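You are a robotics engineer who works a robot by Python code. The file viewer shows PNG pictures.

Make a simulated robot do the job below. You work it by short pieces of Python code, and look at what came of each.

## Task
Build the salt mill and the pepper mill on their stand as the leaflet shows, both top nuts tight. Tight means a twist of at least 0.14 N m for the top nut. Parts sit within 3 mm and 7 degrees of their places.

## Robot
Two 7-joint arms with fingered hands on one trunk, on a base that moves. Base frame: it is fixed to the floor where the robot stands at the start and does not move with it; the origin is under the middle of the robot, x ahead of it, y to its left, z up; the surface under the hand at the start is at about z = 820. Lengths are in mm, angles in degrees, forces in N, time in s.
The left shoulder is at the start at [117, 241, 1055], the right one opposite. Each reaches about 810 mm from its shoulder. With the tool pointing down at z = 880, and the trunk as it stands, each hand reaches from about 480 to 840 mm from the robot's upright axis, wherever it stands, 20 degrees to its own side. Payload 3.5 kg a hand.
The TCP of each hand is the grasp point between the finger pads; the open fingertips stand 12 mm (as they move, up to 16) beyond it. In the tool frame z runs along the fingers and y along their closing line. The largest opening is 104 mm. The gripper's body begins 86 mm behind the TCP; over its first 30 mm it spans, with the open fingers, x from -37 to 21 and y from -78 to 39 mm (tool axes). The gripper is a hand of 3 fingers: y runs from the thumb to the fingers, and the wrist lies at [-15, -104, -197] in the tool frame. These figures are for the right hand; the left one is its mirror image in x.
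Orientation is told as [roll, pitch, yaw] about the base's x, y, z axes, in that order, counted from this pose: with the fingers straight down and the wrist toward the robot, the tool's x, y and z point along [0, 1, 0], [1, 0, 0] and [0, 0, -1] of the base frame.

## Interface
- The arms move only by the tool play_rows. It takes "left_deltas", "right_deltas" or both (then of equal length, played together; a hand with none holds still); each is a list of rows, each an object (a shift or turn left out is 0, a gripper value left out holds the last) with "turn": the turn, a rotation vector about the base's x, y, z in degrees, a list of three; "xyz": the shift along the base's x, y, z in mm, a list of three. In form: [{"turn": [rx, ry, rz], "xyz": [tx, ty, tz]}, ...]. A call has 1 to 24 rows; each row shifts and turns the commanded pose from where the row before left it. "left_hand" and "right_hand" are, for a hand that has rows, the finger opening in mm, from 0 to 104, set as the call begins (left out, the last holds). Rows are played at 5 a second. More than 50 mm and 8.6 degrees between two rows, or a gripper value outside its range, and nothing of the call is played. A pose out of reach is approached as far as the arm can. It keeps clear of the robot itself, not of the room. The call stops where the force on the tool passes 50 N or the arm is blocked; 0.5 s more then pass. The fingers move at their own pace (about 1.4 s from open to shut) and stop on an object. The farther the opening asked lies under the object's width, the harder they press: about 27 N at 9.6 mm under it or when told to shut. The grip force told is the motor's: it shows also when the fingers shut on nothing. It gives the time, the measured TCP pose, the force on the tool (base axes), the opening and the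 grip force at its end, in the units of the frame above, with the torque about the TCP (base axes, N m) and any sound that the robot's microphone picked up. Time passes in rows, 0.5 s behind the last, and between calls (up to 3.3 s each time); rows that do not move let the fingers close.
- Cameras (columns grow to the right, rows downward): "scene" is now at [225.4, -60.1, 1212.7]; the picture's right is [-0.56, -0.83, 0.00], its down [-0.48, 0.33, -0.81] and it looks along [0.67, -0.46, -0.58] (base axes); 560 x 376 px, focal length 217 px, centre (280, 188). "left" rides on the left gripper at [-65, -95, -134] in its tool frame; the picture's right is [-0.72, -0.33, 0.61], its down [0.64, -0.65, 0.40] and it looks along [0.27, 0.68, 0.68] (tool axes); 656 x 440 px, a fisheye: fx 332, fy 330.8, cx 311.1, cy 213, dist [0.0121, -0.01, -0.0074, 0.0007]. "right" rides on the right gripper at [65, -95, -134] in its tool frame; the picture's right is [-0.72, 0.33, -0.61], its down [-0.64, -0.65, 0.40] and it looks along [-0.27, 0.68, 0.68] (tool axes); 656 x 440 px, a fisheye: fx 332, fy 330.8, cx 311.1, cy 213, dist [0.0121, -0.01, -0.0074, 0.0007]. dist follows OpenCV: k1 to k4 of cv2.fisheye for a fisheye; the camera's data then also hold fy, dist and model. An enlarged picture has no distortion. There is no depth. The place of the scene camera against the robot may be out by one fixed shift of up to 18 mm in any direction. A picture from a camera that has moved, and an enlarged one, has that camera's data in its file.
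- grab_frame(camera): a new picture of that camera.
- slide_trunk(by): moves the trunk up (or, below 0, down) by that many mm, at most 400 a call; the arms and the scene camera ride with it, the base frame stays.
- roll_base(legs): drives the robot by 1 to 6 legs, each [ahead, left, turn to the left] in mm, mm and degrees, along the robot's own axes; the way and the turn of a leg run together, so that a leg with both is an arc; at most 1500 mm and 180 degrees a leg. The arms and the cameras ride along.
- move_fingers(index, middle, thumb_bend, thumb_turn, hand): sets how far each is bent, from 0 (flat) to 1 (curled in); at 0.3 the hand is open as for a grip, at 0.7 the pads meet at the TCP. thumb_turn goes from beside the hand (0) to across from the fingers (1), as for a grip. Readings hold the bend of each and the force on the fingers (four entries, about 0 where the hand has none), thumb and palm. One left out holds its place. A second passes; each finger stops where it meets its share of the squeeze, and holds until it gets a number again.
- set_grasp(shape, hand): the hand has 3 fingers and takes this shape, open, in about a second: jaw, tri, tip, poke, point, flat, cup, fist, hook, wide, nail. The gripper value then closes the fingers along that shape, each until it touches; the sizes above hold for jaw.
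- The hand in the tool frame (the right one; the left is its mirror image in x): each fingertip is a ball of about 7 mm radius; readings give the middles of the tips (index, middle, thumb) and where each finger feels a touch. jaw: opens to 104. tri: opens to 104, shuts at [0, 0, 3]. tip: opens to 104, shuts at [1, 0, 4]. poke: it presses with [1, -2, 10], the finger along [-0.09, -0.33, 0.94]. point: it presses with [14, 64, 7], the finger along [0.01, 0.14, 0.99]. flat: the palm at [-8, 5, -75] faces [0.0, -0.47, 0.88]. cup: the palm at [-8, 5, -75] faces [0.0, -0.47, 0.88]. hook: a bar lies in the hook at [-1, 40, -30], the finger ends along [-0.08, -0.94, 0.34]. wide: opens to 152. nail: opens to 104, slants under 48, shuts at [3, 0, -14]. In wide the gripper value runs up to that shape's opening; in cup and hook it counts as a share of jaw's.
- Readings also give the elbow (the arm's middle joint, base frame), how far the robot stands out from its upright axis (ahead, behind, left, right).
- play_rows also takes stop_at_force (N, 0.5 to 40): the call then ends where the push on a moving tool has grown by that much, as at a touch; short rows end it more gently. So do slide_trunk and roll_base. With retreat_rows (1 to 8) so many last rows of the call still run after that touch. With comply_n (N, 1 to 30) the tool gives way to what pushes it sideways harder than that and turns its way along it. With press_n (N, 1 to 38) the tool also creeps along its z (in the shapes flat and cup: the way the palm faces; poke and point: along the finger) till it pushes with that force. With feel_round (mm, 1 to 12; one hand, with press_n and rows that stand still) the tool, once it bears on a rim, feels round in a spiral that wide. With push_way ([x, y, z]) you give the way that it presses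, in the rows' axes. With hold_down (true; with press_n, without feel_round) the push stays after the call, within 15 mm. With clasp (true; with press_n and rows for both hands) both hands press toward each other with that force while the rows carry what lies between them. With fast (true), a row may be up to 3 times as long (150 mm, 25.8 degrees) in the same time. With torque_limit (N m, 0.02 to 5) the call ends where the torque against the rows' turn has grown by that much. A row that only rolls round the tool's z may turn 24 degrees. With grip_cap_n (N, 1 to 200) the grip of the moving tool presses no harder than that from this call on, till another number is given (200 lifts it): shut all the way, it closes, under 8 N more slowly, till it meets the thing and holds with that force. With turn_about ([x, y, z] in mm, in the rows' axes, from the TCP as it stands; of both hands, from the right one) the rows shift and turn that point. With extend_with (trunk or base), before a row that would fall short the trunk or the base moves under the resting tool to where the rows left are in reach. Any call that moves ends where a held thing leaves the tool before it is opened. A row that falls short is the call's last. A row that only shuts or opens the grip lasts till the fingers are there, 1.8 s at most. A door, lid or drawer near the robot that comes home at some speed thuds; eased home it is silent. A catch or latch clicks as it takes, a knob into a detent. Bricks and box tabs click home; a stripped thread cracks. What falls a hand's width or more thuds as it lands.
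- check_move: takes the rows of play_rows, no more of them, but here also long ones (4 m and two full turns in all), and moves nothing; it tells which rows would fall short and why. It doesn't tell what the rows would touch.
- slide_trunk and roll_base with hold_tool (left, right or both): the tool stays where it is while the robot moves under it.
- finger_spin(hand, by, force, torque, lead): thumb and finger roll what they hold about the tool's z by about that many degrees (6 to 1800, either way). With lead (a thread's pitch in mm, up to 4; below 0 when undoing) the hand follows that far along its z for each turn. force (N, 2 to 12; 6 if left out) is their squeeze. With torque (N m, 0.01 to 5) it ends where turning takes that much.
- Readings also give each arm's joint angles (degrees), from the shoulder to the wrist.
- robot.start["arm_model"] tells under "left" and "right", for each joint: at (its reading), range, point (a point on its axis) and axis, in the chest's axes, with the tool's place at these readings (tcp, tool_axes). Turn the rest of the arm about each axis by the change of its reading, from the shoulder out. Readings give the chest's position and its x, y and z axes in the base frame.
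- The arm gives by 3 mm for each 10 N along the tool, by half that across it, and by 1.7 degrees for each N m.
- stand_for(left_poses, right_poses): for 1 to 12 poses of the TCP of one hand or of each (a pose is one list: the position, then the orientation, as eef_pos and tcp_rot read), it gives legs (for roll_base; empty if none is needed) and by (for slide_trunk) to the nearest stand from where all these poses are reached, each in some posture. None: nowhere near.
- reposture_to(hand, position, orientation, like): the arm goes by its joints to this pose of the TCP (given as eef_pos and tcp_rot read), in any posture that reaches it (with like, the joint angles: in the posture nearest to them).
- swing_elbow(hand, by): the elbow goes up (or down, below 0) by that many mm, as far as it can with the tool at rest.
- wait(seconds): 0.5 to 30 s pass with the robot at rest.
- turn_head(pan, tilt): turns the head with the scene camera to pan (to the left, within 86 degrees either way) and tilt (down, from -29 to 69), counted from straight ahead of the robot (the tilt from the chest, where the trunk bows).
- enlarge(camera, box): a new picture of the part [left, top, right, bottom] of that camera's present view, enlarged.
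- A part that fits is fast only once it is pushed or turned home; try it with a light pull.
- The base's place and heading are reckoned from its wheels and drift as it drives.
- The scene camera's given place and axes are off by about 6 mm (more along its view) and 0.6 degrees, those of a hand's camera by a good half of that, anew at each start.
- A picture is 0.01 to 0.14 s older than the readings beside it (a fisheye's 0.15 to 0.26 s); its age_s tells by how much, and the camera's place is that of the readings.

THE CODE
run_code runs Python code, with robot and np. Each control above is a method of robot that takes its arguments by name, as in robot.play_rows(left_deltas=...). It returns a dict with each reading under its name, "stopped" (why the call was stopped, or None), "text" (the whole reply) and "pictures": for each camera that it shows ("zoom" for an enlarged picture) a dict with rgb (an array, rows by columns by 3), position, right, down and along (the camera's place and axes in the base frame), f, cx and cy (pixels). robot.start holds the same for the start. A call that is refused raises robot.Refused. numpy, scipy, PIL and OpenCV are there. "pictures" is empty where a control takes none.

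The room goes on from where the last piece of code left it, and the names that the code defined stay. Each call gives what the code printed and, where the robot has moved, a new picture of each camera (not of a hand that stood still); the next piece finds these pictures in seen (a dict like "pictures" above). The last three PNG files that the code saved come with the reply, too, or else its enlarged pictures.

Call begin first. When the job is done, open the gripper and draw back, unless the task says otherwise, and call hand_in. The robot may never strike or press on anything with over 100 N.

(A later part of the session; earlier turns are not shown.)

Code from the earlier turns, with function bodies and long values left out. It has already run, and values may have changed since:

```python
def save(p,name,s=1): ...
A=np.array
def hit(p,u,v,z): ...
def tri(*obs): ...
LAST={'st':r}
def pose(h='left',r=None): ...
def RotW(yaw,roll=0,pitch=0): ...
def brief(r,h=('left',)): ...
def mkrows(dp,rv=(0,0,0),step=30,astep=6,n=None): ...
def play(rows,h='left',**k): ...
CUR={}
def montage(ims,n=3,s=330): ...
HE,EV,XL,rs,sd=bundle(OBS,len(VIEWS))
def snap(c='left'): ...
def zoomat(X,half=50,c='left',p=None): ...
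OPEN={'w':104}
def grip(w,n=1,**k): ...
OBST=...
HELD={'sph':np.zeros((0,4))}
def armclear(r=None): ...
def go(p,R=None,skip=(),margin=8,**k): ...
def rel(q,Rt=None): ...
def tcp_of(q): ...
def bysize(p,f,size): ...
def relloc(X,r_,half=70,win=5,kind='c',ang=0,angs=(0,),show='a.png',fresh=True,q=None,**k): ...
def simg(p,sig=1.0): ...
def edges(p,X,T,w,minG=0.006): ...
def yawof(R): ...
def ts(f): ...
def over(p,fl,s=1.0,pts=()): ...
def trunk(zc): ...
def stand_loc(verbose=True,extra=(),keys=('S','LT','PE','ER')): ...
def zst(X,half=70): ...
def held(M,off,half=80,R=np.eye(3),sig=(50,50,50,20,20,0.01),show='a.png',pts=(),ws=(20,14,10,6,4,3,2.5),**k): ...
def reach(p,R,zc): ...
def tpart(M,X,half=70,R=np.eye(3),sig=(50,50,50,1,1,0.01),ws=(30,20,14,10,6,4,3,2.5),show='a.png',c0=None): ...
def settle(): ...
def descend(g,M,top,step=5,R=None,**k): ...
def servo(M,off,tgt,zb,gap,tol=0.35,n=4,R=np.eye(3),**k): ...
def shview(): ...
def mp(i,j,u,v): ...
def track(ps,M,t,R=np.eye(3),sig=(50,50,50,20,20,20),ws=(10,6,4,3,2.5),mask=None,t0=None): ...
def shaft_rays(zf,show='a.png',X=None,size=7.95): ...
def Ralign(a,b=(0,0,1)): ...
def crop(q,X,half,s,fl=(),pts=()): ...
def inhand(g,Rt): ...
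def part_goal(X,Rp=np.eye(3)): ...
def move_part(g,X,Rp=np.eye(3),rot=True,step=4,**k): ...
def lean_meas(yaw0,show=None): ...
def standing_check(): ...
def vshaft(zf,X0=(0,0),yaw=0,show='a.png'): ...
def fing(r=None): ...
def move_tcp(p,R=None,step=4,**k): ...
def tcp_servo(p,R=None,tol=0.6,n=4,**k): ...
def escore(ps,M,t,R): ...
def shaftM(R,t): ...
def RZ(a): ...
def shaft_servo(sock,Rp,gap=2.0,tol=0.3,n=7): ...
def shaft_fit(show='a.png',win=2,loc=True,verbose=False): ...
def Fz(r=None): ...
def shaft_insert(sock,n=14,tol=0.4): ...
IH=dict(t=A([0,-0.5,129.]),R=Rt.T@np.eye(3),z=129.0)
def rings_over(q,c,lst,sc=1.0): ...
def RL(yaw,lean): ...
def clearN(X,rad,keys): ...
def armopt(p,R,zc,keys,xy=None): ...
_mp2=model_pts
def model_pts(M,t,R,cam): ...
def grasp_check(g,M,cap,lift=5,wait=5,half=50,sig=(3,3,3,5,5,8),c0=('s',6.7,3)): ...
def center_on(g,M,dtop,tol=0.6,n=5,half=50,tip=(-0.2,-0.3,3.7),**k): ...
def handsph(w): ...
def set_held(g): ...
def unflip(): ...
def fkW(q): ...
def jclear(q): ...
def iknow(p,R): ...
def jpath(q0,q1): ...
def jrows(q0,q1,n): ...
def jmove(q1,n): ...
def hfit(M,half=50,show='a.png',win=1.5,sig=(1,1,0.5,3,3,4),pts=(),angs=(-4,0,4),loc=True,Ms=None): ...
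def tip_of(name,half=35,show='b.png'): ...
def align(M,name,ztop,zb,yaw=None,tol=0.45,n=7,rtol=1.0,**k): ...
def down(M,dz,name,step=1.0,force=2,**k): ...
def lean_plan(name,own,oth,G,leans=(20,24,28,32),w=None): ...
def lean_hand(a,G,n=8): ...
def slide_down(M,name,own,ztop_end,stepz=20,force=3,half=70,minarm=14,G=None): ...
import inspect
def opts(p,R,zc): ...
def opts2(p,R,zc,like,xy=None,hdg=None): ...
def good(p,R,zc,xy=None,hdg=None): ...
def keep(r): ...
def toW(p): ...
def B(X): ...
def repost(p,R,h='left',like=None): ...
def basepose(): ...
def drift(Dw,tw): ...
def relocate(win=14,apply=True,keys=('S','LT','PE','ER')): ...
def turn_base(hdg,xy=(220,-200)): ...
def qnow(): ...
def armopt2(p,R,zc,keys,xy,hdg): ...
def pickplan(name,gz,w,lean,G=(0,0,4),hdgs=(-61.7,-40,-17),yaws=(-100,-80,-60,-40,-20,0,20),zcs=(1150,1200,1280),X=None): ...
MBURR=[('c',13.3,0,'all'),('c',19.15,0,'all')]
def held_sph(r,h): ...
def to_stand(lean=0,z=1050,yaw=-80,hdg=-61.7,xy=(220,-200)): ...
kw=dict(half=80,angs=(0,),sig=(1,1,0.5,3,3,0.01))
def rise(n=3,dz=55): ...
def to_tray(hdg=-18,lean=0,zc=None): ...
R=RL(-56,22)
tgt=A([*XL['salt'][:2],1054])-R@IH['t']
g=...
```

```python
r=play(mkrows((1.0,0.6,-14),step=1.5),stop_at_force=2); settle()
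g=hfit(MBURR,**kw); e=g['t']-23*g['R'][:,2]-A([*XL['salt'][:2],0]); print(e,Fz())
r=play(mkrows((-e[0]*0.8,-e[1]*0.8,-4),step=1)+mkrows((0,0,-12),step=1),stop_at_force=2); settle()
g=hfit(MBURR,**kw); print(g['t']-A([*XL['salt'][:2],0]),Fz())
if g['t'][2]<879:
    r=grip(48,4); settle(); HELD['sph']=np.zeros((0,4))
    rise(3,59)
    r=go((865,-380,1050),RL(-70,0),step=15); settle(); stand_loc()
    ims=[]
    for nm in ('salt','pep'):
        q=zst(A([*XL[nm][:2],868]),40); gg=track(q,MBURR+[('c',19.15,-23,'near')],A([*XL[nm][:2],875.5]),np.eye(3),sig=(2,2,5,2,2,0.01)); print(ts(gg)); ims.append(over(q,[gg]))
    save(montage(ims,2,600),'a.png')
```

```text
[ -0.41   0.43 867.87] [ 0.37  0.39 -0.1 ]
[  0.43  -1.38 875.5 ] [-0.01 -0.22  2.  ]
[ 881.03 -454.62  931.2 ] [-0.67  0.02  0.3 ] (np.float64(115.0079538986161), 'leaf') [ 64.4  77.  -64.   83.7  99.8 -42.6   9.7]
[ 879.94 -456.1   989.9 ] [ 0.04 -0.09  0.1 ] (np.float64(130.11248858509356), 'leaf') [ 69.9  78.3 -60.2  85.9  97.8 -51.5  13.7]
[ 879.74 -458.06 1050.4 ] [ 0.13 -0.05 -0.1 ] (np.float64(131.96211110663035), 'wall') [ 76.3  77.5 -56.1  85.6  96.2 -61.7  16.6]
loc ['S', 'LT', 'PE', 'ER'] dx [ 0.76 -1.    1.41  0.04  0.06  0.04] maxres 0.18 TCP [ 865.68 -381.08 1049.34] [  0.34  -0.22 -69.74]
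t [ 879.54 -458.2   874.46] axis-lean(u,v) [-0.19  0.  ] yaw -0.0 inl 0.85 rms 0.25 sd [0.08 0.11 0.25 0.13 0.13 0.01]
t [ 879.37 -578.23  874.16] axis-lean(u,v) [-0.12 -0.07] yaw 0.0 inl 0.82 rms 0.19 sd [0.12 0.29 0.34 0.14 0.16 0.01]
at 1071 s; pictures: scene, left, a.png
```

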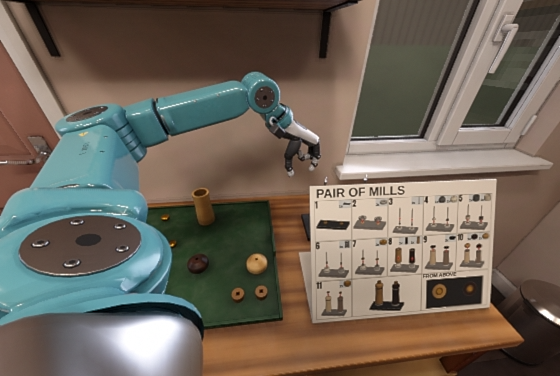

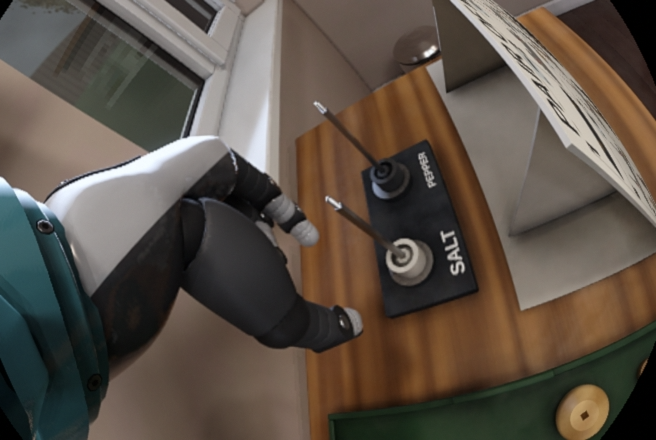

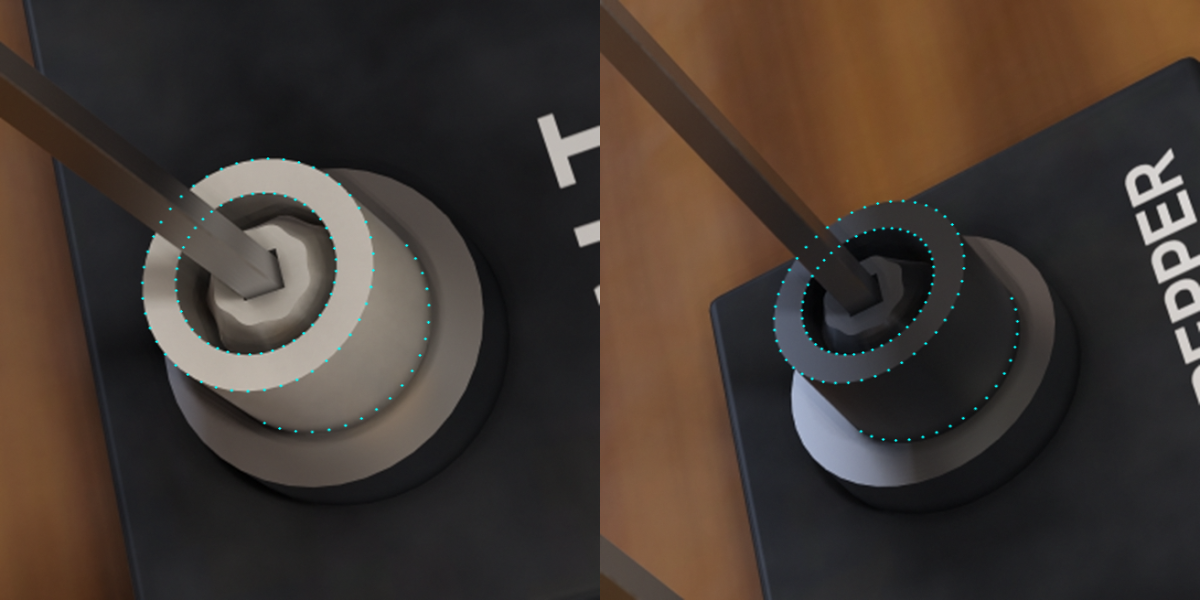

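```python
OBST['rS']=(878.8,-456.3,27,877); OBST['rP']=(879.8,-576.4,27,877)
for nm in ('spr1','spr2'):
    for lean in (22,0,-12):
        print(nm,lean); pickplan(nm,841,24,lean,hdgs=(-17,0),yaws=(-110,-90,-70,-45,-20,10,45,70,90),zcs=(1150,1200,1280))
```

```text
spr1 22
yaw -110 hand -11 bodyD [(-17, (33, 1280)), (0, (27, 1200))]
yaw -90 hand 12 bodyD [(-17, (37, 1280)), (0, (34, 1200))]
yaw -70 hand 17 bush1 [(-17, (45, 1280)), (0, (43, 1200))]
yaw -45 hand 16 bush1 [(-17, (34, 1150)), (0, (50, 1280))]
yaw -20 hand 22 bush1 [(-17, (24, 1150)), (0, (51, 1280))]
yaw 10 hand 23 bush1 [(-17, (14, 1200)), (0, (32, 1280))]
yaw 45 hand 28 disc1 [(-17, (-99, 1280)), (0, (14, 1200))]
yaw 70 hand 22 disc1 [(-17, (5, 1200)), (0, (20, 1280))]
yaw 90 hand 19 disc1 [(-17, (11, 1280)), (0, (12, 1280))]
spr1 0
yaw -110 hand 19 disc1 [(-17, (46, 1280)), (0, (42, 1200))]
yaw -90 hand 19 disc1 [(-17, (46, 1280)), (0, (51, 1280))]
yaw -70 hand 18 disc1 [(-17, (27, 1150)), (0, (51, 1280))]
yaw -45 hand 19 bush1 [(-17, (17, 1150)), (0, (50, 1280))]
yaw -20 hand 21 bush1 [(-17, (15, 1200)), (0, (40, 1280))]
yaw 10 hand 20 bush1 [(-17, (8, 1200)), (0, (34, 1280))]
yaw 45 hand 26 disc1 [(-17, (24, 1280)), (0, (36, 1280))]
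yaw 70 hand 21 disc1 [(-17, (21, 1280)), (0, (27, 1280))]
yaw 90 hand 21 disc1 [(-17, (13, 1280)), (0, (19, 1280))]
spr1 -12
yaw -110 hand 20 disc1 [(-17, (47, 1280)), (0, (50, 1280))]
yaw -90 hand 19 disc1 [(-17, (27, 1200)), (0, (52, 1280))]
yaw -70 hand 17 disc1 [(-17, (18, 1150)), (0, (51, 1280))]
yaw -45 hand 20 disc1 [(-17, (16, 1200)), (0, (41, 1280))]
yaw -20 hand 20 bush1 [(-17, (9, 1200)), (0, (35, 1280))]
yaw 10 hand 18 bush1 [(-17, (23, 1280)), (0, (35, 1280))]
yaw 45 hand 24 disc1 [(-17, (29, 1280)), (0, (29, 1280))]
yaw 70 hand 20 disc1 [(-17, (24, 1280)), (0, (26, 1280))]
yaw 90 hand 21 disc1 [(-17, (19, 1280)), (0, (24, 1280))]
spr2 22
yaw -110 hand -32 bodyD [(-17, (22, 1150)), (0, (-99, 1280))]
yaw -90 hand -32 bodyD [(-17, (28, 1200)), (0, (11, 1150))]
yaw -70 hand -30 bodyD [(-17, (36, 1200)), (0, (33, 1150))]
yaw -45 hand -28 bodyD [(-17, (51, 1200)), (0, (48, 1150))]
yaw -20 hand -15 bodyD [(-17, (25, 1280)), (0, (51, 1200))]
yaw 10 hand -12 bodyD [(-17, (21, 1150)), (0, (45, 1280))]
yaw 45 hand -2 bodyD [(-17, (20, 1200)), (0, (49, 1280))]
yaw 70 hand 5 bodyD [(-17, (28, 1280)), (0, (35, 1280))]
yaw 90 hand 11 bush1 [(-17, (18, 1280)), (0, (22, 1280))]
spr2 0
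yaw -110 hand -14 bodyD [(-17, (37, 1200)), (0, (32, 1150))]
yaw -90 hand -10 bodyD [(-17, (46, 1200)), (0, (41, 1200))]
yaw -70 hand -11 bodyD [(-17, (52, 1280)), (0, (51, 1200))]
yaw -45 hand -15 bodyD [(-17, (30, 1280)), (0, (52, 1200))]
yaw -20 hand -15 bodyD [(-17, (24, 1150)), (0, (51, 1280))]
yaw 10 hand -15 bodyD [(-17, (39, 1280)), (0, (52, 1280))]
yaw 45 hand -15 bodyD [(-17, (41, 1280)), (0, (43, 1280))]
yaw 70 hand -5 bodyD [(-17, (32, 1280)), (0, (35, 1280))]
yaw 90 hand 1 bodyD [(-17, (23, 1280)), (0, (31, 1280))]
spr2 -12
yaw -110 hand 4 bush1 [(-17, (43, 1200)), (0, (40, 1200))]
yaw -90 hand 5 bush1 [(-17, (51, 1280)), (0, (52, 1200))]
yaw -70 hand 6 bodyD [(-17, (33, 1280)), (0, (51, 1200))]
yaw -45 hand -3 bodyD [(-17, (25, 1150)), (0, (51, 1280))]
yaw -20 hand -12 bodyD [(-17, (30, 1280)), (0, (49, 1280))]
yaw 10 hand -15 bodyD [(-17, (39, 1280)), (0, (52, 1280))]
yaw 45 hand -22 bodyD [(-17, (35, 1280)), (0, (36, 1280))]
yaw 70 hand -23 bodyD [(-17, (30, 1280)), (0, (32, 1280))]
yaw 90 hand -20 bodyD [(-17, (27, 1280)), (0, (22, 1200))]
at 1071 s; pictures: none, as the robot has not moved
```

```python
r=grip(28,3,grip_cap_n=4)
to_tray(-10,10,1230)
r=go((690,130,1020),RL(-45,22),step=15); print(qnow())
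r=go((664,110,900),RL(-45,22),step=12); print(qnow())
r=go((662,110,868),RL(-45,22),step=8,skip=('spr1',),margin=4); settle(); brief(LAST['st']); fing()
p=snap(); pt,Rt=tcp_of(p); q=zoomat((663,110,838),45); save(q,'b.png'); SP1=q; print(pt)
```

```text
base (array([ 223.99, -203.35,    0.  ]), np.float64(-9.624911372555154)) None
q [ 73.   99.6 -68.4 100.  113.4 -54.6 -16.5]
[ 70.9  88.6 -70.   95.7 126.9 -62.9 -32. ]
[ 57.8  86.1 -78.   97.2 131.  -44.6 -45.2]
t 1084.5 stopped None
left W [664.43 108.11 869.  ] [-22.    -0.1  -44.72] F [0.68 0.2  0.6 ] T [0.0, 0.0, -0.02] w 28.6 gf 0.1 elb [ 421.8   310.69 1189.4 ] q [54.4, 83.1, -79.2, 94.4, 132.5, -40.9, -48.8]
w 28.6 gf 0.1 [[-0.7, 19.9, 3.7], [9.4, -4.1, -47.2], [0.1, -22.2, 2.8]] [0.0, 0.1, 0.0, 0.1, 0.1, 0.0] F [0.68 0.2  0.6 ]
[663.86 108.32 868.58]
at 1085 s; pictures: scene, right, left, b.png
```

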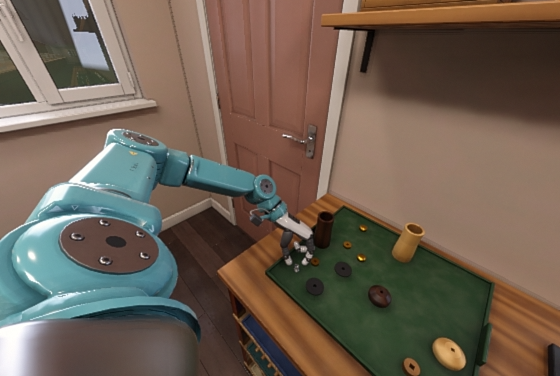

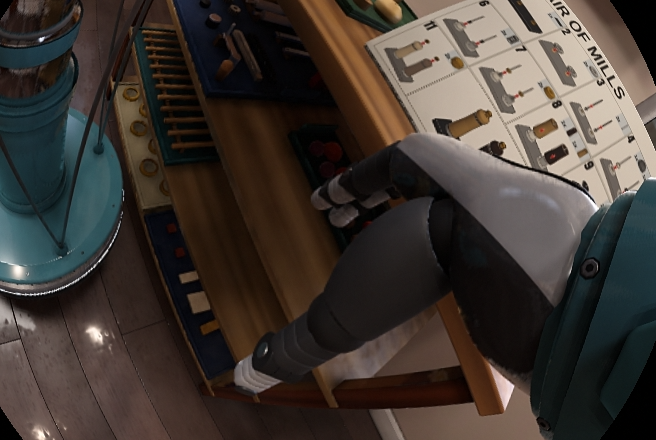

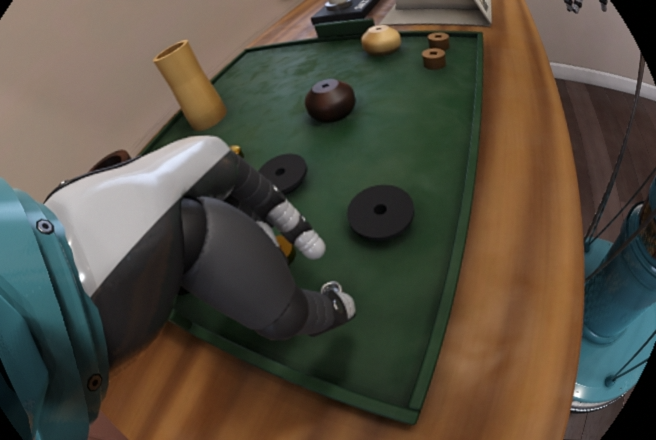

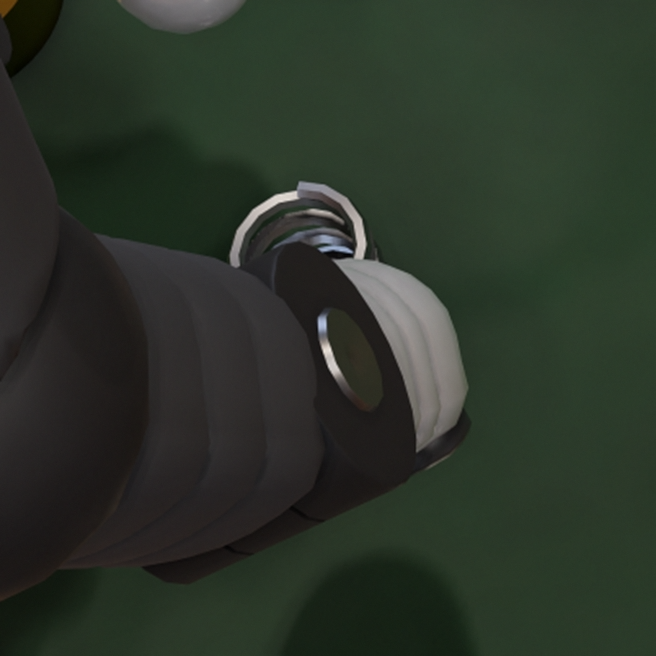

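```python
R=RL(-45,22); ex=RotW(-45)[:,0]; ey=RotW(-45)[:,1]; P0=A([663,109,868.])
V=[]
for d in (P0-ey*22, P0+ex*25+A([0,0,5]), P0+ex*30+ey*35+A([0,0,8])):
    r=go(d,R,step=8,margin=3); settle(); snap(); V.append(zoomat((663,109,838),40))
save(montage(V,3,440),'a.png')
```

```text
at 1090 s; pictures: scene, left, a.png
```

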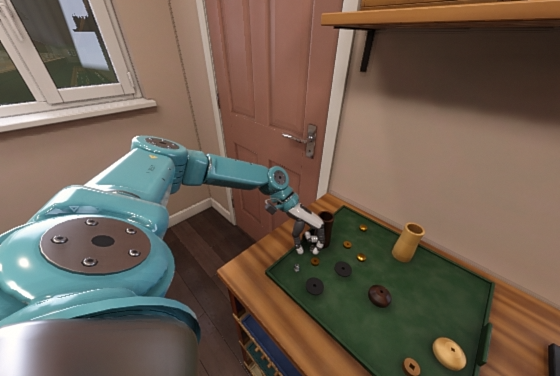

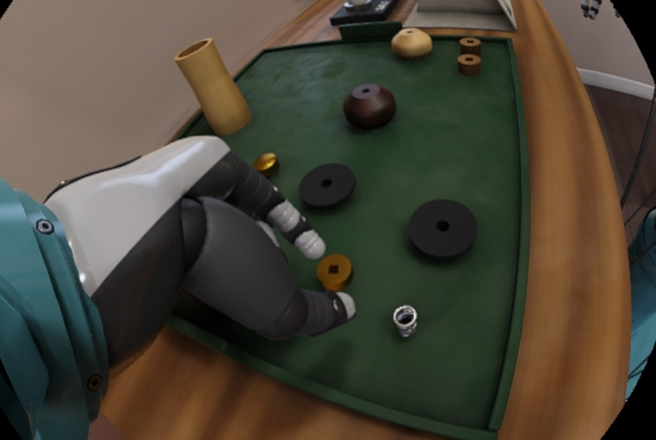

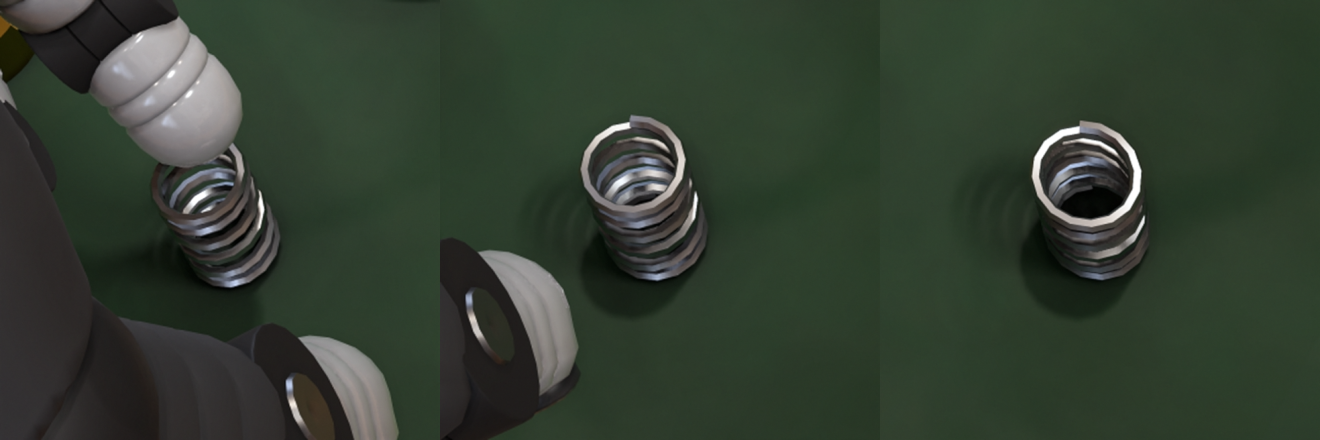

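```python
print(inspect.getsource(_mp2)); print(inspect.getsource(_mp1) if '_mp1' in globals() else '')
s=656/440
print(tri((V[1],193*s,165*s),(V[2],207*s,175*s),(V[0],198*s,180*s)))
for z in (846,848,850):
    print(z,[hit(q,u*s,v*s,z) for q,u,v in ((V[1],193,165),(V[2],207,175),(V[0],198,180))])
for q,(u,v),(u1,u2) in ((V[1],(655-440,281),(582-440,685-440)),(V[2],(1102-880,281),(1033-880,1141-880))):
    b=hit(q,u*s,v*s,827.6); d=A(q['position'])-b; d[2]=0; d/=np.linalg.norm(d); print('bottom centre',b-6.5*d, 'top dia',np.linalg.norm(hit(q,u1*s,170*s,848)-hit(q,u2*s,170*s,848)))
```

```text
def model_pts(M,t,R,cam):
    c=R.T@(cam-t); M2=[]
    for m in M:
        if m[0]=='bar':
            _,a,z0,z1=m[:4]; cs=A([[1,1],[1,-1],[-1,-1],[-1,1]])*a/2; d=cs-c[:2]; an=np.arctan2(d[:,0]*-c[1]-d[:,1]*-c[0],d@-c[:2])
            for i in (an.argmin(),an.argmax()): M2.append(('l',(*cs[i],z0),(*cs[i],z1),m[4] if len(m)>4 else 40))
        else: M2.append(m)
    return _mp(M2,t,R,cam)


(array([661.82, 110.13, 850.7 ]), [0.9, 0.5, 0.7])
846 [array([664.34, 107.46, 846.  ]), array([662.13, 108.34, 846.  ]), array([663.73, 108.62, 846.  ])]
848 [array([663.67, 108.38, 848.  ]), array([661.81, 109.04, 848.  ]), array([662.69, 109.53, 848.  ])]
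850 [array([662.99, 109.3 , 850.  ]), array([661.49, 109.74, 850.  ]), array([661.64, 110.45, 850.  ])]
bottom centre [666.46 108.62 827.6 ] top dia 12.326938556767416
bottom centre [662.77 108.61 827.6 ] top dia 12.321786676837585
at 1090 s; pictures: none, as the robot has not moved
```

```python
ims=[]
for h in (18,20,22):
    M=[('c',6.1,0,'all'),('c',4.8,0,'all'),('c',6.1,-h,'near'),('sil',6.1,-1,6.1,-h)]
    for q in V[1:]:
        g=track(q,M,hit(q,*(A([193,165]) if q is V[1] else A([207,175]))*s,827.6+h),sig=(5,5,0.01,0.01,0.01,0.01),ws=(10,6,4,3,2.5)); print(h,ts(g)); ims.append(over(q,[g])[120:480,150:510])
save(montage(ims[0::2]+ims[1::2],3,400),'a.png')
```

```text
18 t [664.62 107.54 845.6 ] axis-lean(u,v) [-0. -0.] yaw -0.0 inl 0.39 rms 0.45 sd [0.02 0.02 0.01 0.01 0.01 0.01]
18 t [662.13 108.62 845.6 ] axis-lean(u,v) [-0.  0.] yaw 0.0 inl 0.24 rms 0.42 sd [0.02 0.02 0.01 0.01 0.01 0.01]
20 t [663.87 108.37 847.6 ] axis-lean(u,v) [-0. -0.] yaw 0.0 inl 0.41 rms 0.47 sd [0.02 0.02 0.01 0.01 0.01 0.01]
20 t [662.03 109.02 847.6 ] axis-lean(u,v) [-0.  0.] yaw 0.0 inl 0.39 rms 0.51 sd [0.01 0.02 0.01 0.01 0.01 0.01]
22 t [663.2  109.19 849.6 ] axis-lean(u,v) [-0. -0.] yaw -0.0 inl 0.34 rms 0.42 sd [0.02 0.02 0.01 0.01 0.01 0.01]
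22 t [661.64 109.56 849.6 ] axis-lean(u,v) [0. 0.] yaw 0.0 inl 0.30 rms 0.46 sd [0.01 0.02 0.01 0.01 0.01 0.01]
at 1090 s; pictures: a.png
```

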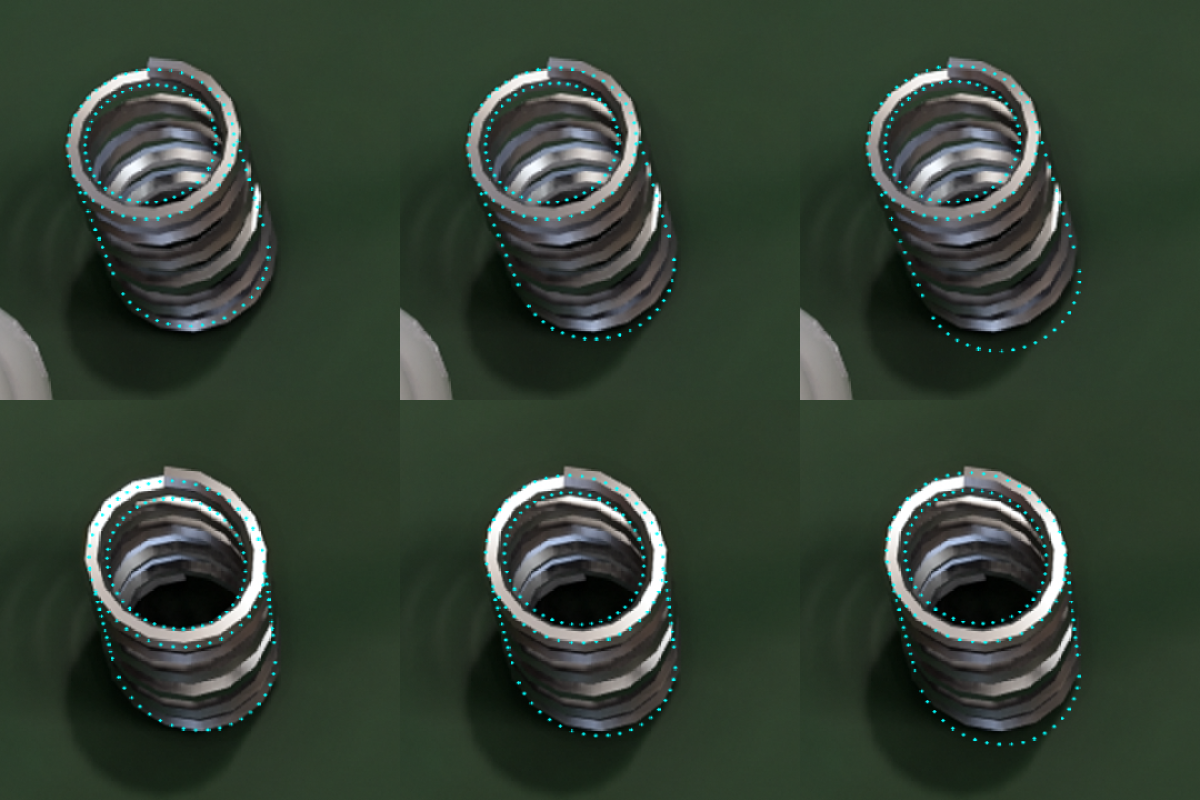

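```python
def mspr(ro=6.25,ri=5.0,p=1.3,H=20,n=14,bottom=True,camaz=None):
    M=[]
    for k in range(n):
        a0,a1=-2*np.pi*k/n,-2*np.pi*(k+1)/n; z0,z1=-p*k/n,-p*(k+1)/n
        for r_ in (ro,ri):
            P0_,P1_=A([r_*np.cos(a0),r_*np.sin(a0),z0]),A([r_*np.cos(a1),r_*np.sin(a1),z1]); M.append(('l',P0_*0.85+P1_*0.15,P0_*0.15+P1_*0.85,6))
        if bottom and camaz is not None:
            a0,a1=2*np.pi*k/n,2*np.pi*(k+1)/n
            if np.cos((a0+a1)/2-camaz)>0.4:
                P0_,P1_=A([ro*np.cos(a0),ro*np.sin(a0),-H+p*k/n]),A([ro*np.cos(a1),ro*np.sin(a1),-H+p*(k+1)/n]); M.append(('l',P0_*0.85+P1_*0.15,P0_*0.15+P1_*0.85,8))
    return M
def camaz(q,t,R): c=R.T@(A(q['position'])-t); return np.arctan2(c[1],c[0])
C0=[A([664.2,108.0,847.3]),A([662.1,108.9,847.3])]
e=hit(V[2],1079*s-880*s,127*s,847.3)-C0[1]; yw=np.degrees(np.arctan2(e[1],e[0])); print(yw)
best=[]
for n in (12,14,16):
  for ro in (6.15,6.3,6.45):
    for wv in (1.1,1.3):
      for p_ in (1.1,1.5):
        gs=[track(q,mspr(ro,ro-wv,p_,bottom=False,n=n),c,RZ(yw),sig=(1,1,0.01,0.01,0.01,4),ws=(6,4,2.5)) for q,c in zip(V[1:],C0)]
        best.append((np.mean([g['inl'] for g in gs]),n,ro,wv,p_,gs))
best.sort(key=lambda b:-b[0])
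for b in best[:8]: print(b[:5],[ts(g) for g in b[5]])
save(montage([over(q,[g])[120:480,150:510] for q,g in zip(V[1:],best[0][5])],2,600),'a.png')
```

```text
-68.73766422995985
(np.float64(0.4739583333333333), 16, 6.45, 1.1, 1.1) ['t [664.21 107.71 847.3 ] axis-lean(u,v) [ 0. -0.] yaw -69.8 inl 0.49 rms 0.35 sd [0.02 0.02 0.01 0.01 0.01 0.99]', 't [662.22 108.56 847.3 ] axis-lean(u,v) [ 0. -0.] yaw -69.7 inl 0.46 rms 0.35 sd [0.01 0.01 0.01 0.01 0.01 1.04]']
(np.float64(0.46875), 12, 6.45, 1.3, 1.5) ['t [664.22 107.68 847.3 ] axis-lean(u,v) [-0.  0.] yaw -69.4 inl 0.47 rms 0.48 sd [0.02 0.02 0.01 0.01 0.01 0.92]', 't [662.15 108.51 847.3 ] axis-lean(u,v) [-0. -0.] yaw -66.9 inl 0.47 rms 0.39 sd [0.02 0.02 0.01 0.01 0.01 0.94]']
(np.float64(0.43154761904761907), 14, 6.45, 1.1, 1.1) ['t [664.15 107.72 847.3 ] axis-lean(u,v) [0. 0.] yaw -69.2 inl 0.46 rms 0.43 sd [0.02 0.02 0.01 0.01 0.01 1.03]', 't [662.13 108.49 847.3 ] axis-lean(u,v) [ 0. -0.] yaw -65.4 inl 0.40 rms 0.42 sd [0.02 0.02 0.01 0.01 0.01 0.93]']
(np.float64(0.4255952380952381), 14, 6.45, 1.3, 1.5) ['t [664.22 107.71 847.3 ] axis-lean(u,v) [-0.  0.] yaw -70.6 inl 0.48 rms 0.38 sd [0.02 0.02 0.01 0.01 0.01 0.97]', 't [662.12 108.71 847.3 ] axis-lean(u,v) [-0.  0.] yaw -67.8 inl 0.38 rms 0.41 sd [0.02 0.02 0.01 0.01 0.01 1.2 ]']
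(np.float64(0.421875), 16, 6.45, 1.3, 1.1) ['t [664.19 107.72 847.3 ] axis-lean(u,v) [ 0. -0.] yaw -70.7 inl 0.50 rms 0.37 sd [0.02 0.02 0.01 0.01 0.01 0.88]', 't [662.12 108.77 847.3 ] axis-lean(u,v) [0. 0.] yaw -70.3 inl 0.34 rms 0.33 sd [0.02 0.02 0.01 0.01 0.01 1.19]']
(np.float64(0.41964285714285715), 14, 6.45, 1.3, 1.1) ['t [664.16 107.73 847.3 ] axis-lean(u,v) [ 0. -0.] yaw -70.1 inl 0.49 rms 0.47 sd [0.02 0.02 0.01 0.01 0.01 1.12]', 't [662.05 108.74 847.3 ] axis-lean(u,v) [-0.  0.] yaw -68.0 inl 0.35 rms 0.45 sd [0.02 0.02 0.01 0.01 0.01 1.25]']
(np.float64(0.40625), 16, 6.45, 1.1, 1.5) ['t [664.25 107.6  847.3 ] axis-lean(u,v) [ 0. -0.] yaw -70.1 inl 0.49 rms 0.38 sd [0.02 0.02 0.01 0.01 0.01 0.98]', 't [662.19 108.9  847.3 ] axis-lean(u,v) [-0.  0.] yaw -69.1 inl 0.32 rms 0.37 sd [0.02 0.02 0.01 0.01 0.01 1.21]']
(np.float64(0.4027777777777778), 12, 6.45, 1.3, 1.1) ['t [664.14 107.78 847.3 ] axis-lean(u,v) [-0.  0.] yaw -69.7 inl 0.42 rms 0.41 sd [0.02 0.02 0.01 0.01 0.01 0.96]', 't [662.1  108.65 847.3 ] axis-lean(u,v) [ 0. -0.] yaw -65.7 inl 0.39 rms 0.40 sd [0.02 0.02 0.01 0.01 0.01 1.06]']
at 1090 s; pictures: a.png
```

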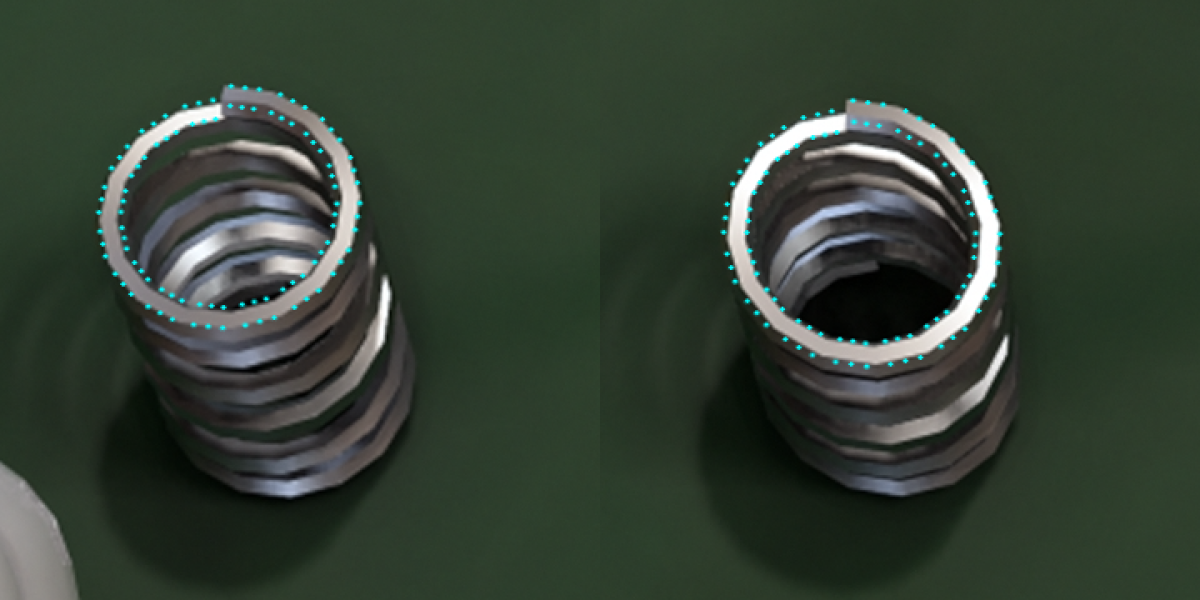

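```python
MSPR=mspr(6.35,5.2,1.3,bottom=False)
def sfit(X,yaw,zfix,half=40,win=2.5,show='a.png',R=None):
    """spring on the tray, relative to the TCP; zfix = world height of its top"""
    p=snap(); pt,Rt=tcp_of(p); q=rel(zoomat(X,half)); o=A([X[0],X[1],zfix])-pt; gr=np.arange(-win,win+.01,0.25); R0_=RZ(yaw) if R is None else R
    _,a,b=max((escore([q],MSPR,o+A([a,b,0]),R0_),a,b) for a in gr for b in gr)
    g=track(q,MSPR,o+A([a,b,0]),R0_,sig=(1,1,0.01,0.01,0.01,4),ws=(4,2.5)); g['W']=g['t']+pt; print(ts(g),'W',g['W']); CUR['q']=q
    if show: save(over(q,[g]),show)
    return g
R=RL(-45,22); TIPC=A([-0.3,-0.9,3.3]); X=A([663,108.5,847.5])
r=go(X-R@TIPC+A([0,0,18]),R,step=8,skip=('spr1',),margin=3); settle()
g=sfit(X,-69,847.5,show='b.png')
r=play(mkrows((0,0,-25.5),step=2),stop_at_force=2); settle()
g=sfit(g['W'],-69,847.5); Rt=tcp_of(CUR['left'])[1]; print('off',g['t']-Rt@TIPC); fing()
```

```text
t [ -0.85   0.29 -21.51] axis-lean(u,v) [-0. -0.] yaw -69.9 inl 0.20 rms 0.39 sd [0.03 0.02 0.01 0.01 0.01 1.51] W [663.31 107.91 847.5 ]
t [-1.81  0.67  3.75] axis-lean(u,v) [-0. -0.] yaw -63.5 inl 0.35 rms 0.41 sd [0.02 0.02 0.01 0.01 0.01 1.01] W [663.41 109.08 847.5 ]
off [-0.1   1.1   6.69]
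w 28.6 gf 0.0 [[-0.7, 19.9, 3.7], [9.4, -4.1, -47.2], [0.1, -22.2, 2.8]] [0.0, 0.0, 0.1, 0.0, 0.2, 0.1] F [-0.72  1.1  -0.2 ]
at 1096 s; pictures: scene, left, b.png, a.png
```

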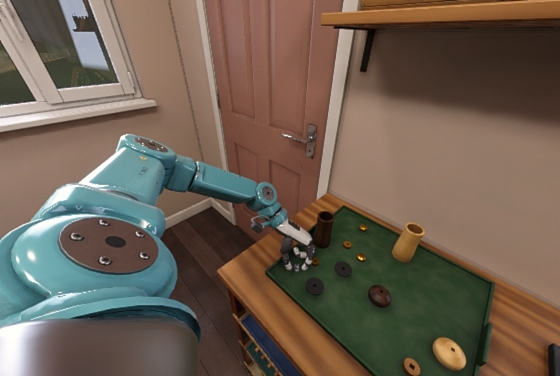

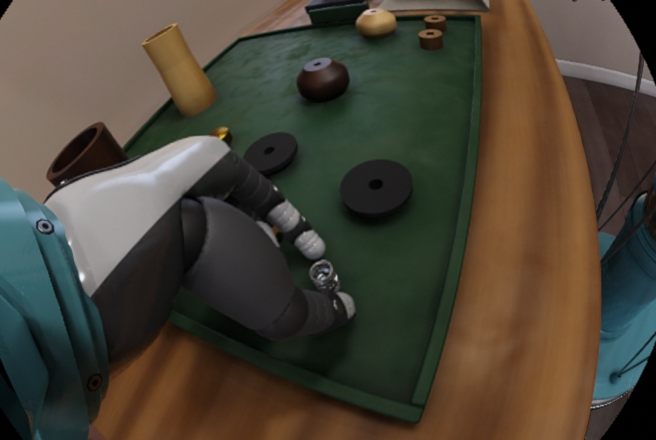

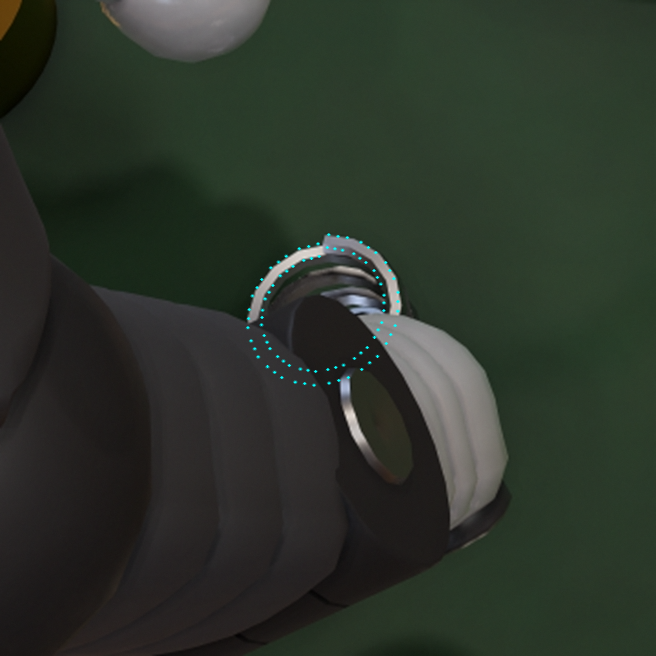

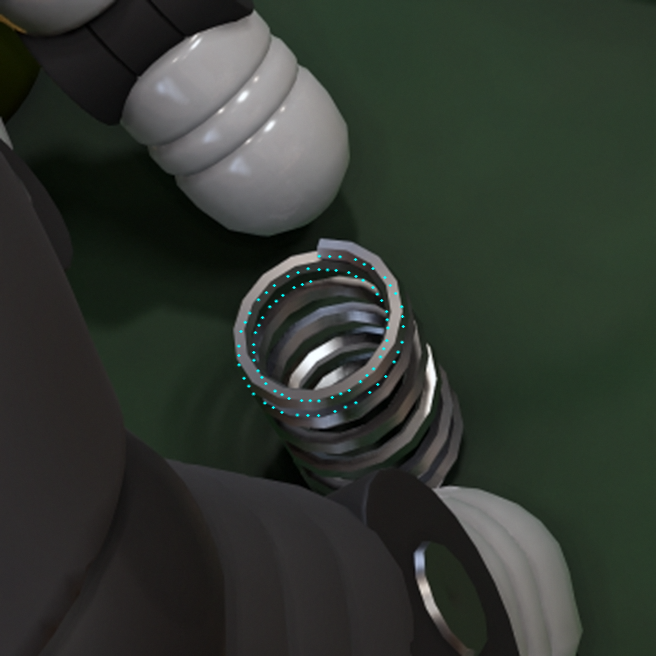

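```python
r=play(mkrows((0.4,0.4,-2),step=0.7),stop_at_force=2); settle(); z0=tcp_of(snap())[0][2]
r=grip(0,1,grip_cap_n=4)
for k in range(8):
    r=settle()
    if r['left_gripper_force']>3.5: break
fing(); OPEN['w']=16; save(zoomat((663,108.5,842),40),'b.png')
r=play(mkrows((0,0,10),step=2)); settle(); fing(); keep(robot.wait(seconds=3)); fing()
pt=tcp_of(snap())[0]; print(z0,pt)
g=sfit(pt+A([-1,0,0]),-69,pt[2]+847.5-z0)
```

```text
w 5.0 gf 3.9 [[-0.6, 10.2, 5.4], [8.9, -3.7, -54.9], [-0.4, -14.5, 4.0]] [4.6, 0.0, 0.0, 0.0, 6.6, 0.1] F [-1.13  1.03  1.3 ]
w 6.0 gf 2.8 [[-0.6, 10.2, 5.4], [9.1, -3.7, -53.3], [1.3, -13.7, 3.1]] [4.3, 0.1, 0.1, 0.1, 4.4, 0.0] F [ 0.2  -0.68  0.3 ]
w 3.5 gf 2.6 [[-1.2, 11.5, 5.1], [9.1, -3.7, -53.3], [-0.7, -12.9, 4.2]] [3.7, 0.0, 0.0, 0.1, 3.6, 0.0] F [ 0.83 -0.61  0.2 ]
839.4764674221682 [665.02 110.91 850.01]
t [-1.46  0.16  8.02] axis-lean(u,v) [0. 0.] yaw -66.9 inl 0.32 rms 0.45 sd [0.02 0.02 0.01 0.01 0.01 1.14] W [663.56 111.07 858.03]
at 1105 s; pictures: scene, left, b.png, a.png
```

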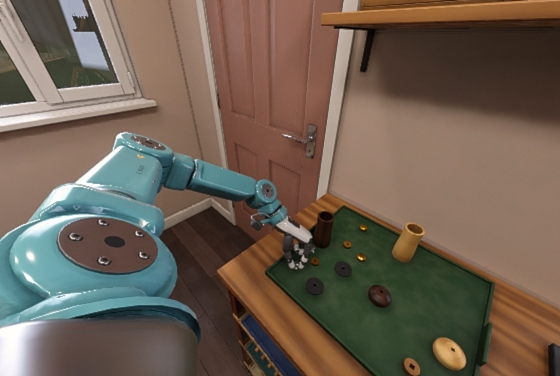

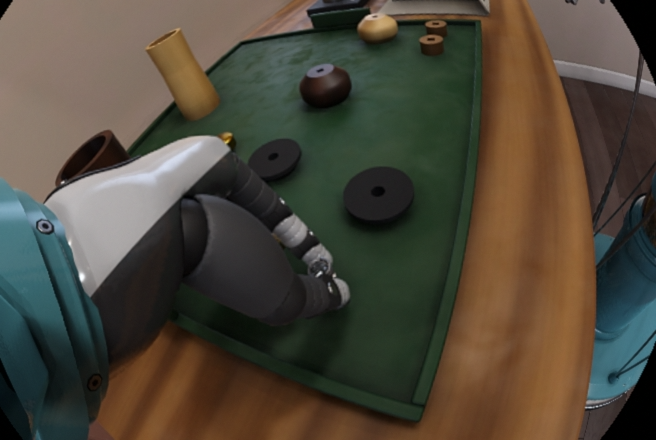

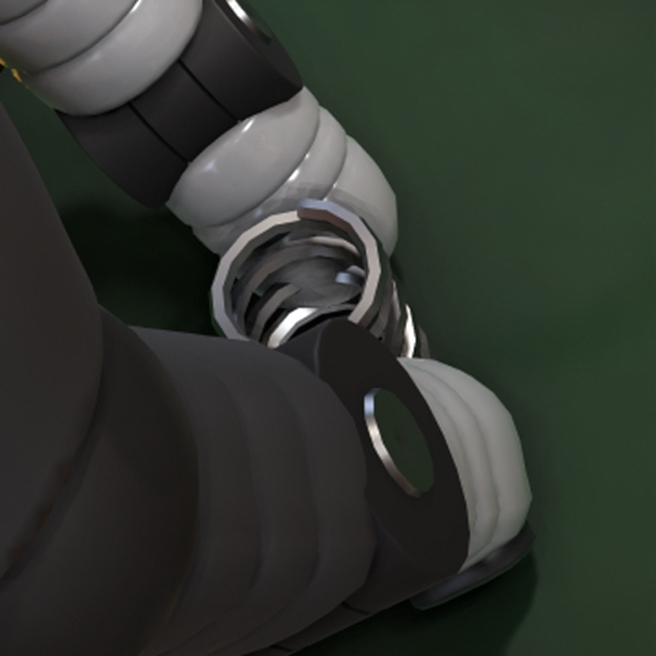

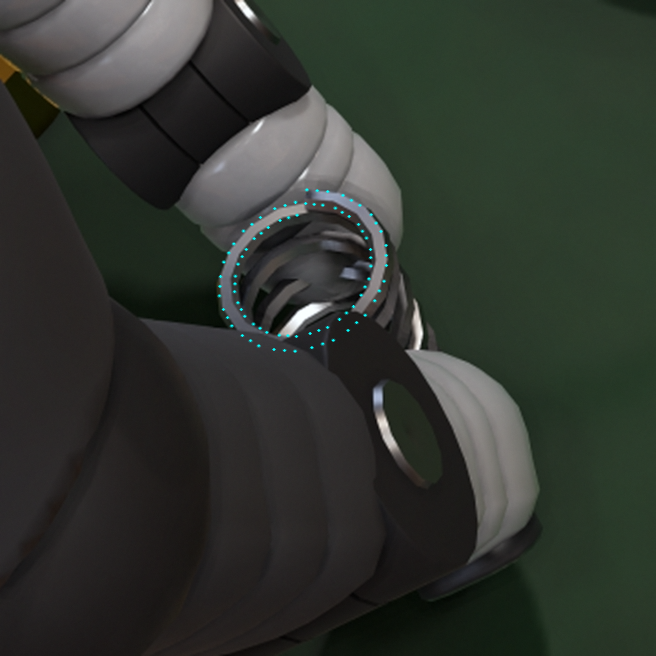

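```python
for k in range(4):
    keep(robot.wait(seconds=4)); fing()
pt=tcp_of(snap())[0]; g=sfit(pt+A([-1,0,0]),-67,pt[2]+8.0); print(LAST['st']['left_bend'])
```

```text
w 3.3 gf 2.5 [[-1.3, 11.2, 4.6], [9.1, -3.7, -53.3], [-0.7, -12.9, 4.2]] [4.0, 0.1, 0.1, 0.0, 4.1, 0.0] F [ 0.23  0.22 -0.2 ]
w 3.3 gf 2.6 [[-1.3, 11.2, 4.6], [9.1, -3.7, -53.3], [-0.7, -12.9, 4.2]] [4.1, 0.1, 0.1, 0.1, 4.2, 0.1] F [-0.17  0.36  0.  ]
w 3.9 gf 3.1 [[-1.3, 11.2, 4.6], [9.1, -3.7, -53.3], [0.7, -14.2, 2.9]] [4.1, 0.0, 0.0, 0.0, 4.3, 0.1] F [-0.08  0.18 -0.3 ]
w 3.6 gf 3.3 [[-1.3, 11.2, 4.6], [9.1, -3.7, -53.3], [-1.3, -14.7, 4.2]] [4.3, 0.1, 0.0, 0.1, 4.3, 0.1] F [ 0.19  0.31 -0.5 ]
t [-2.27  0.45  8.  ] axis-lean(u,v) [ 0. -0.] yaw -70.3 inl 0.25 rms 0.43 sd [0.02 0.02 0.01 0.01 0.01 1.35] W [662.75 111.35 858.01]
[0.66, 0.97, 0.67, 1.0]
at 1121 s; pictures: scene, a.png
```

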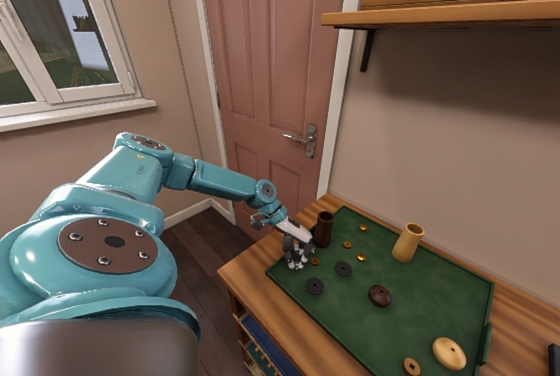

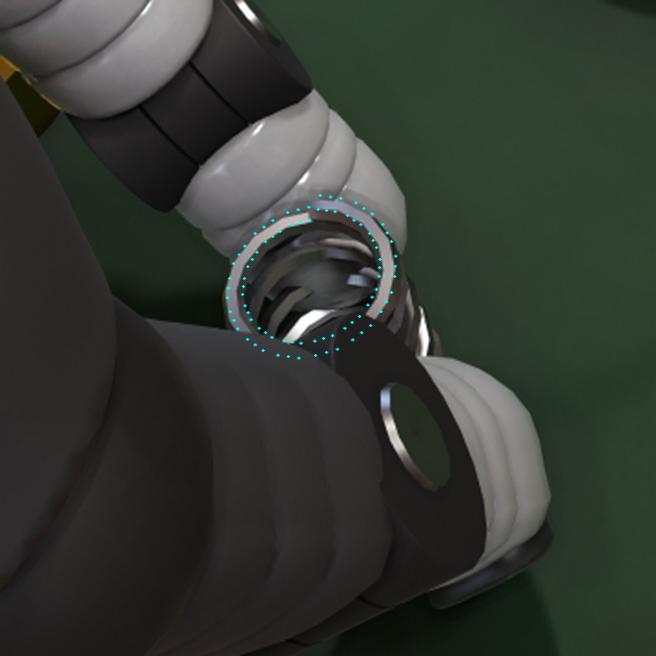

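```python
set_held(g); OBST.pop('spr1'); held_sph(7,20)
r=go(pose()[0]+A([0,0,40]),step=8,margin=0)
to_stand(22)
def sheld(show='a.png',half=40,win=1.5,loc=True,pts=()):
    if loc: stand_loc(False)
    pt,Rt=CUR['pt'],CUR['Rt']; t=pt+Rt@IH['t'];R=Rt@IH['R']; q=zst(t,half); gr=np.arange(-win,win+.01,0.2); Mo=MSPR[0::2]
    _,a,b=max((escore([q],MSPR,t+A([a,b,0]),R),a,b) for a in gr for b in gr)
    g=track(q,MSPR,t+A([a,b,0]),R,sig=(0.3,0.3,0.01,0.01,0.01,1),ws=(3,2.5)); CUR['q']=q
    IH.update(t=Rt.T@(g['t']-pt))
    if show: save(over(q,[g],pts=pts),show)
    return g
r=go((865,-380,1050),RL(-83,22),step=18); r=trunk(1130); print(qnow(),armclear())
R=RL(-83,22); tgt=A([*XL['pep'][:2],1056])-R@IH['t']
r=go(tgt,R,step=12,margin=2); settle()
g=sheld(); print(ts(g),IH['t'],armclear()); print(tip_of('pep'))
```

```text
q [ 69.7 106.1 -71.7  92.4 137.  -62.9 -36.6]
base (array([ 218.98, -199.59,    0.  ]), np.float64(-62.32491137255515)) None
relocate ['S', 'LT', 'PE', 'ER'] seen-true [1.41 1.83 0.  ] fix [-0.78 -0.6  -0.11]
loc ['S', 'LT', 'PE', 'ER'] dx [ 0.19  0.07 -0.38  0.02 -0.02 -0.04] maxres 0.25 TCP [ 835.71 -272.96 1049.73] [-21.66  -0.41 -80.32]
w 5.3 gf 2.6 [[-1.3, 11.2, 4.6], [9.1, -3.7, -53.3], [-0.9, -13.8, 3.3]] [4.0, 0.1, 0.0, 0.0, 4.0, 0.1] F [ 0.6   0.38 -0.3 ]
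[ 84.9  86.2 -52.   79.  118.6 -84.9 -16.9] (np.float64(84.5035619266913), 'wall')
t [ 881.38 -578.32 1056.74] axis-lean(u,v) [-0.4  -0.01] yaw -107.4 inl 0.34 rms 0.45 sd [0.02 0.02 0.01 0.01 0.01 0.77] [-2.95 -1.11 -7.43] (np.float64(47.21735407869028), 'leaf')
(array([ 881.23, -576.69, 1013.4 ]), 0.1875)
at 1141 s; pictures: scene, right, left, a.png, b.png
```

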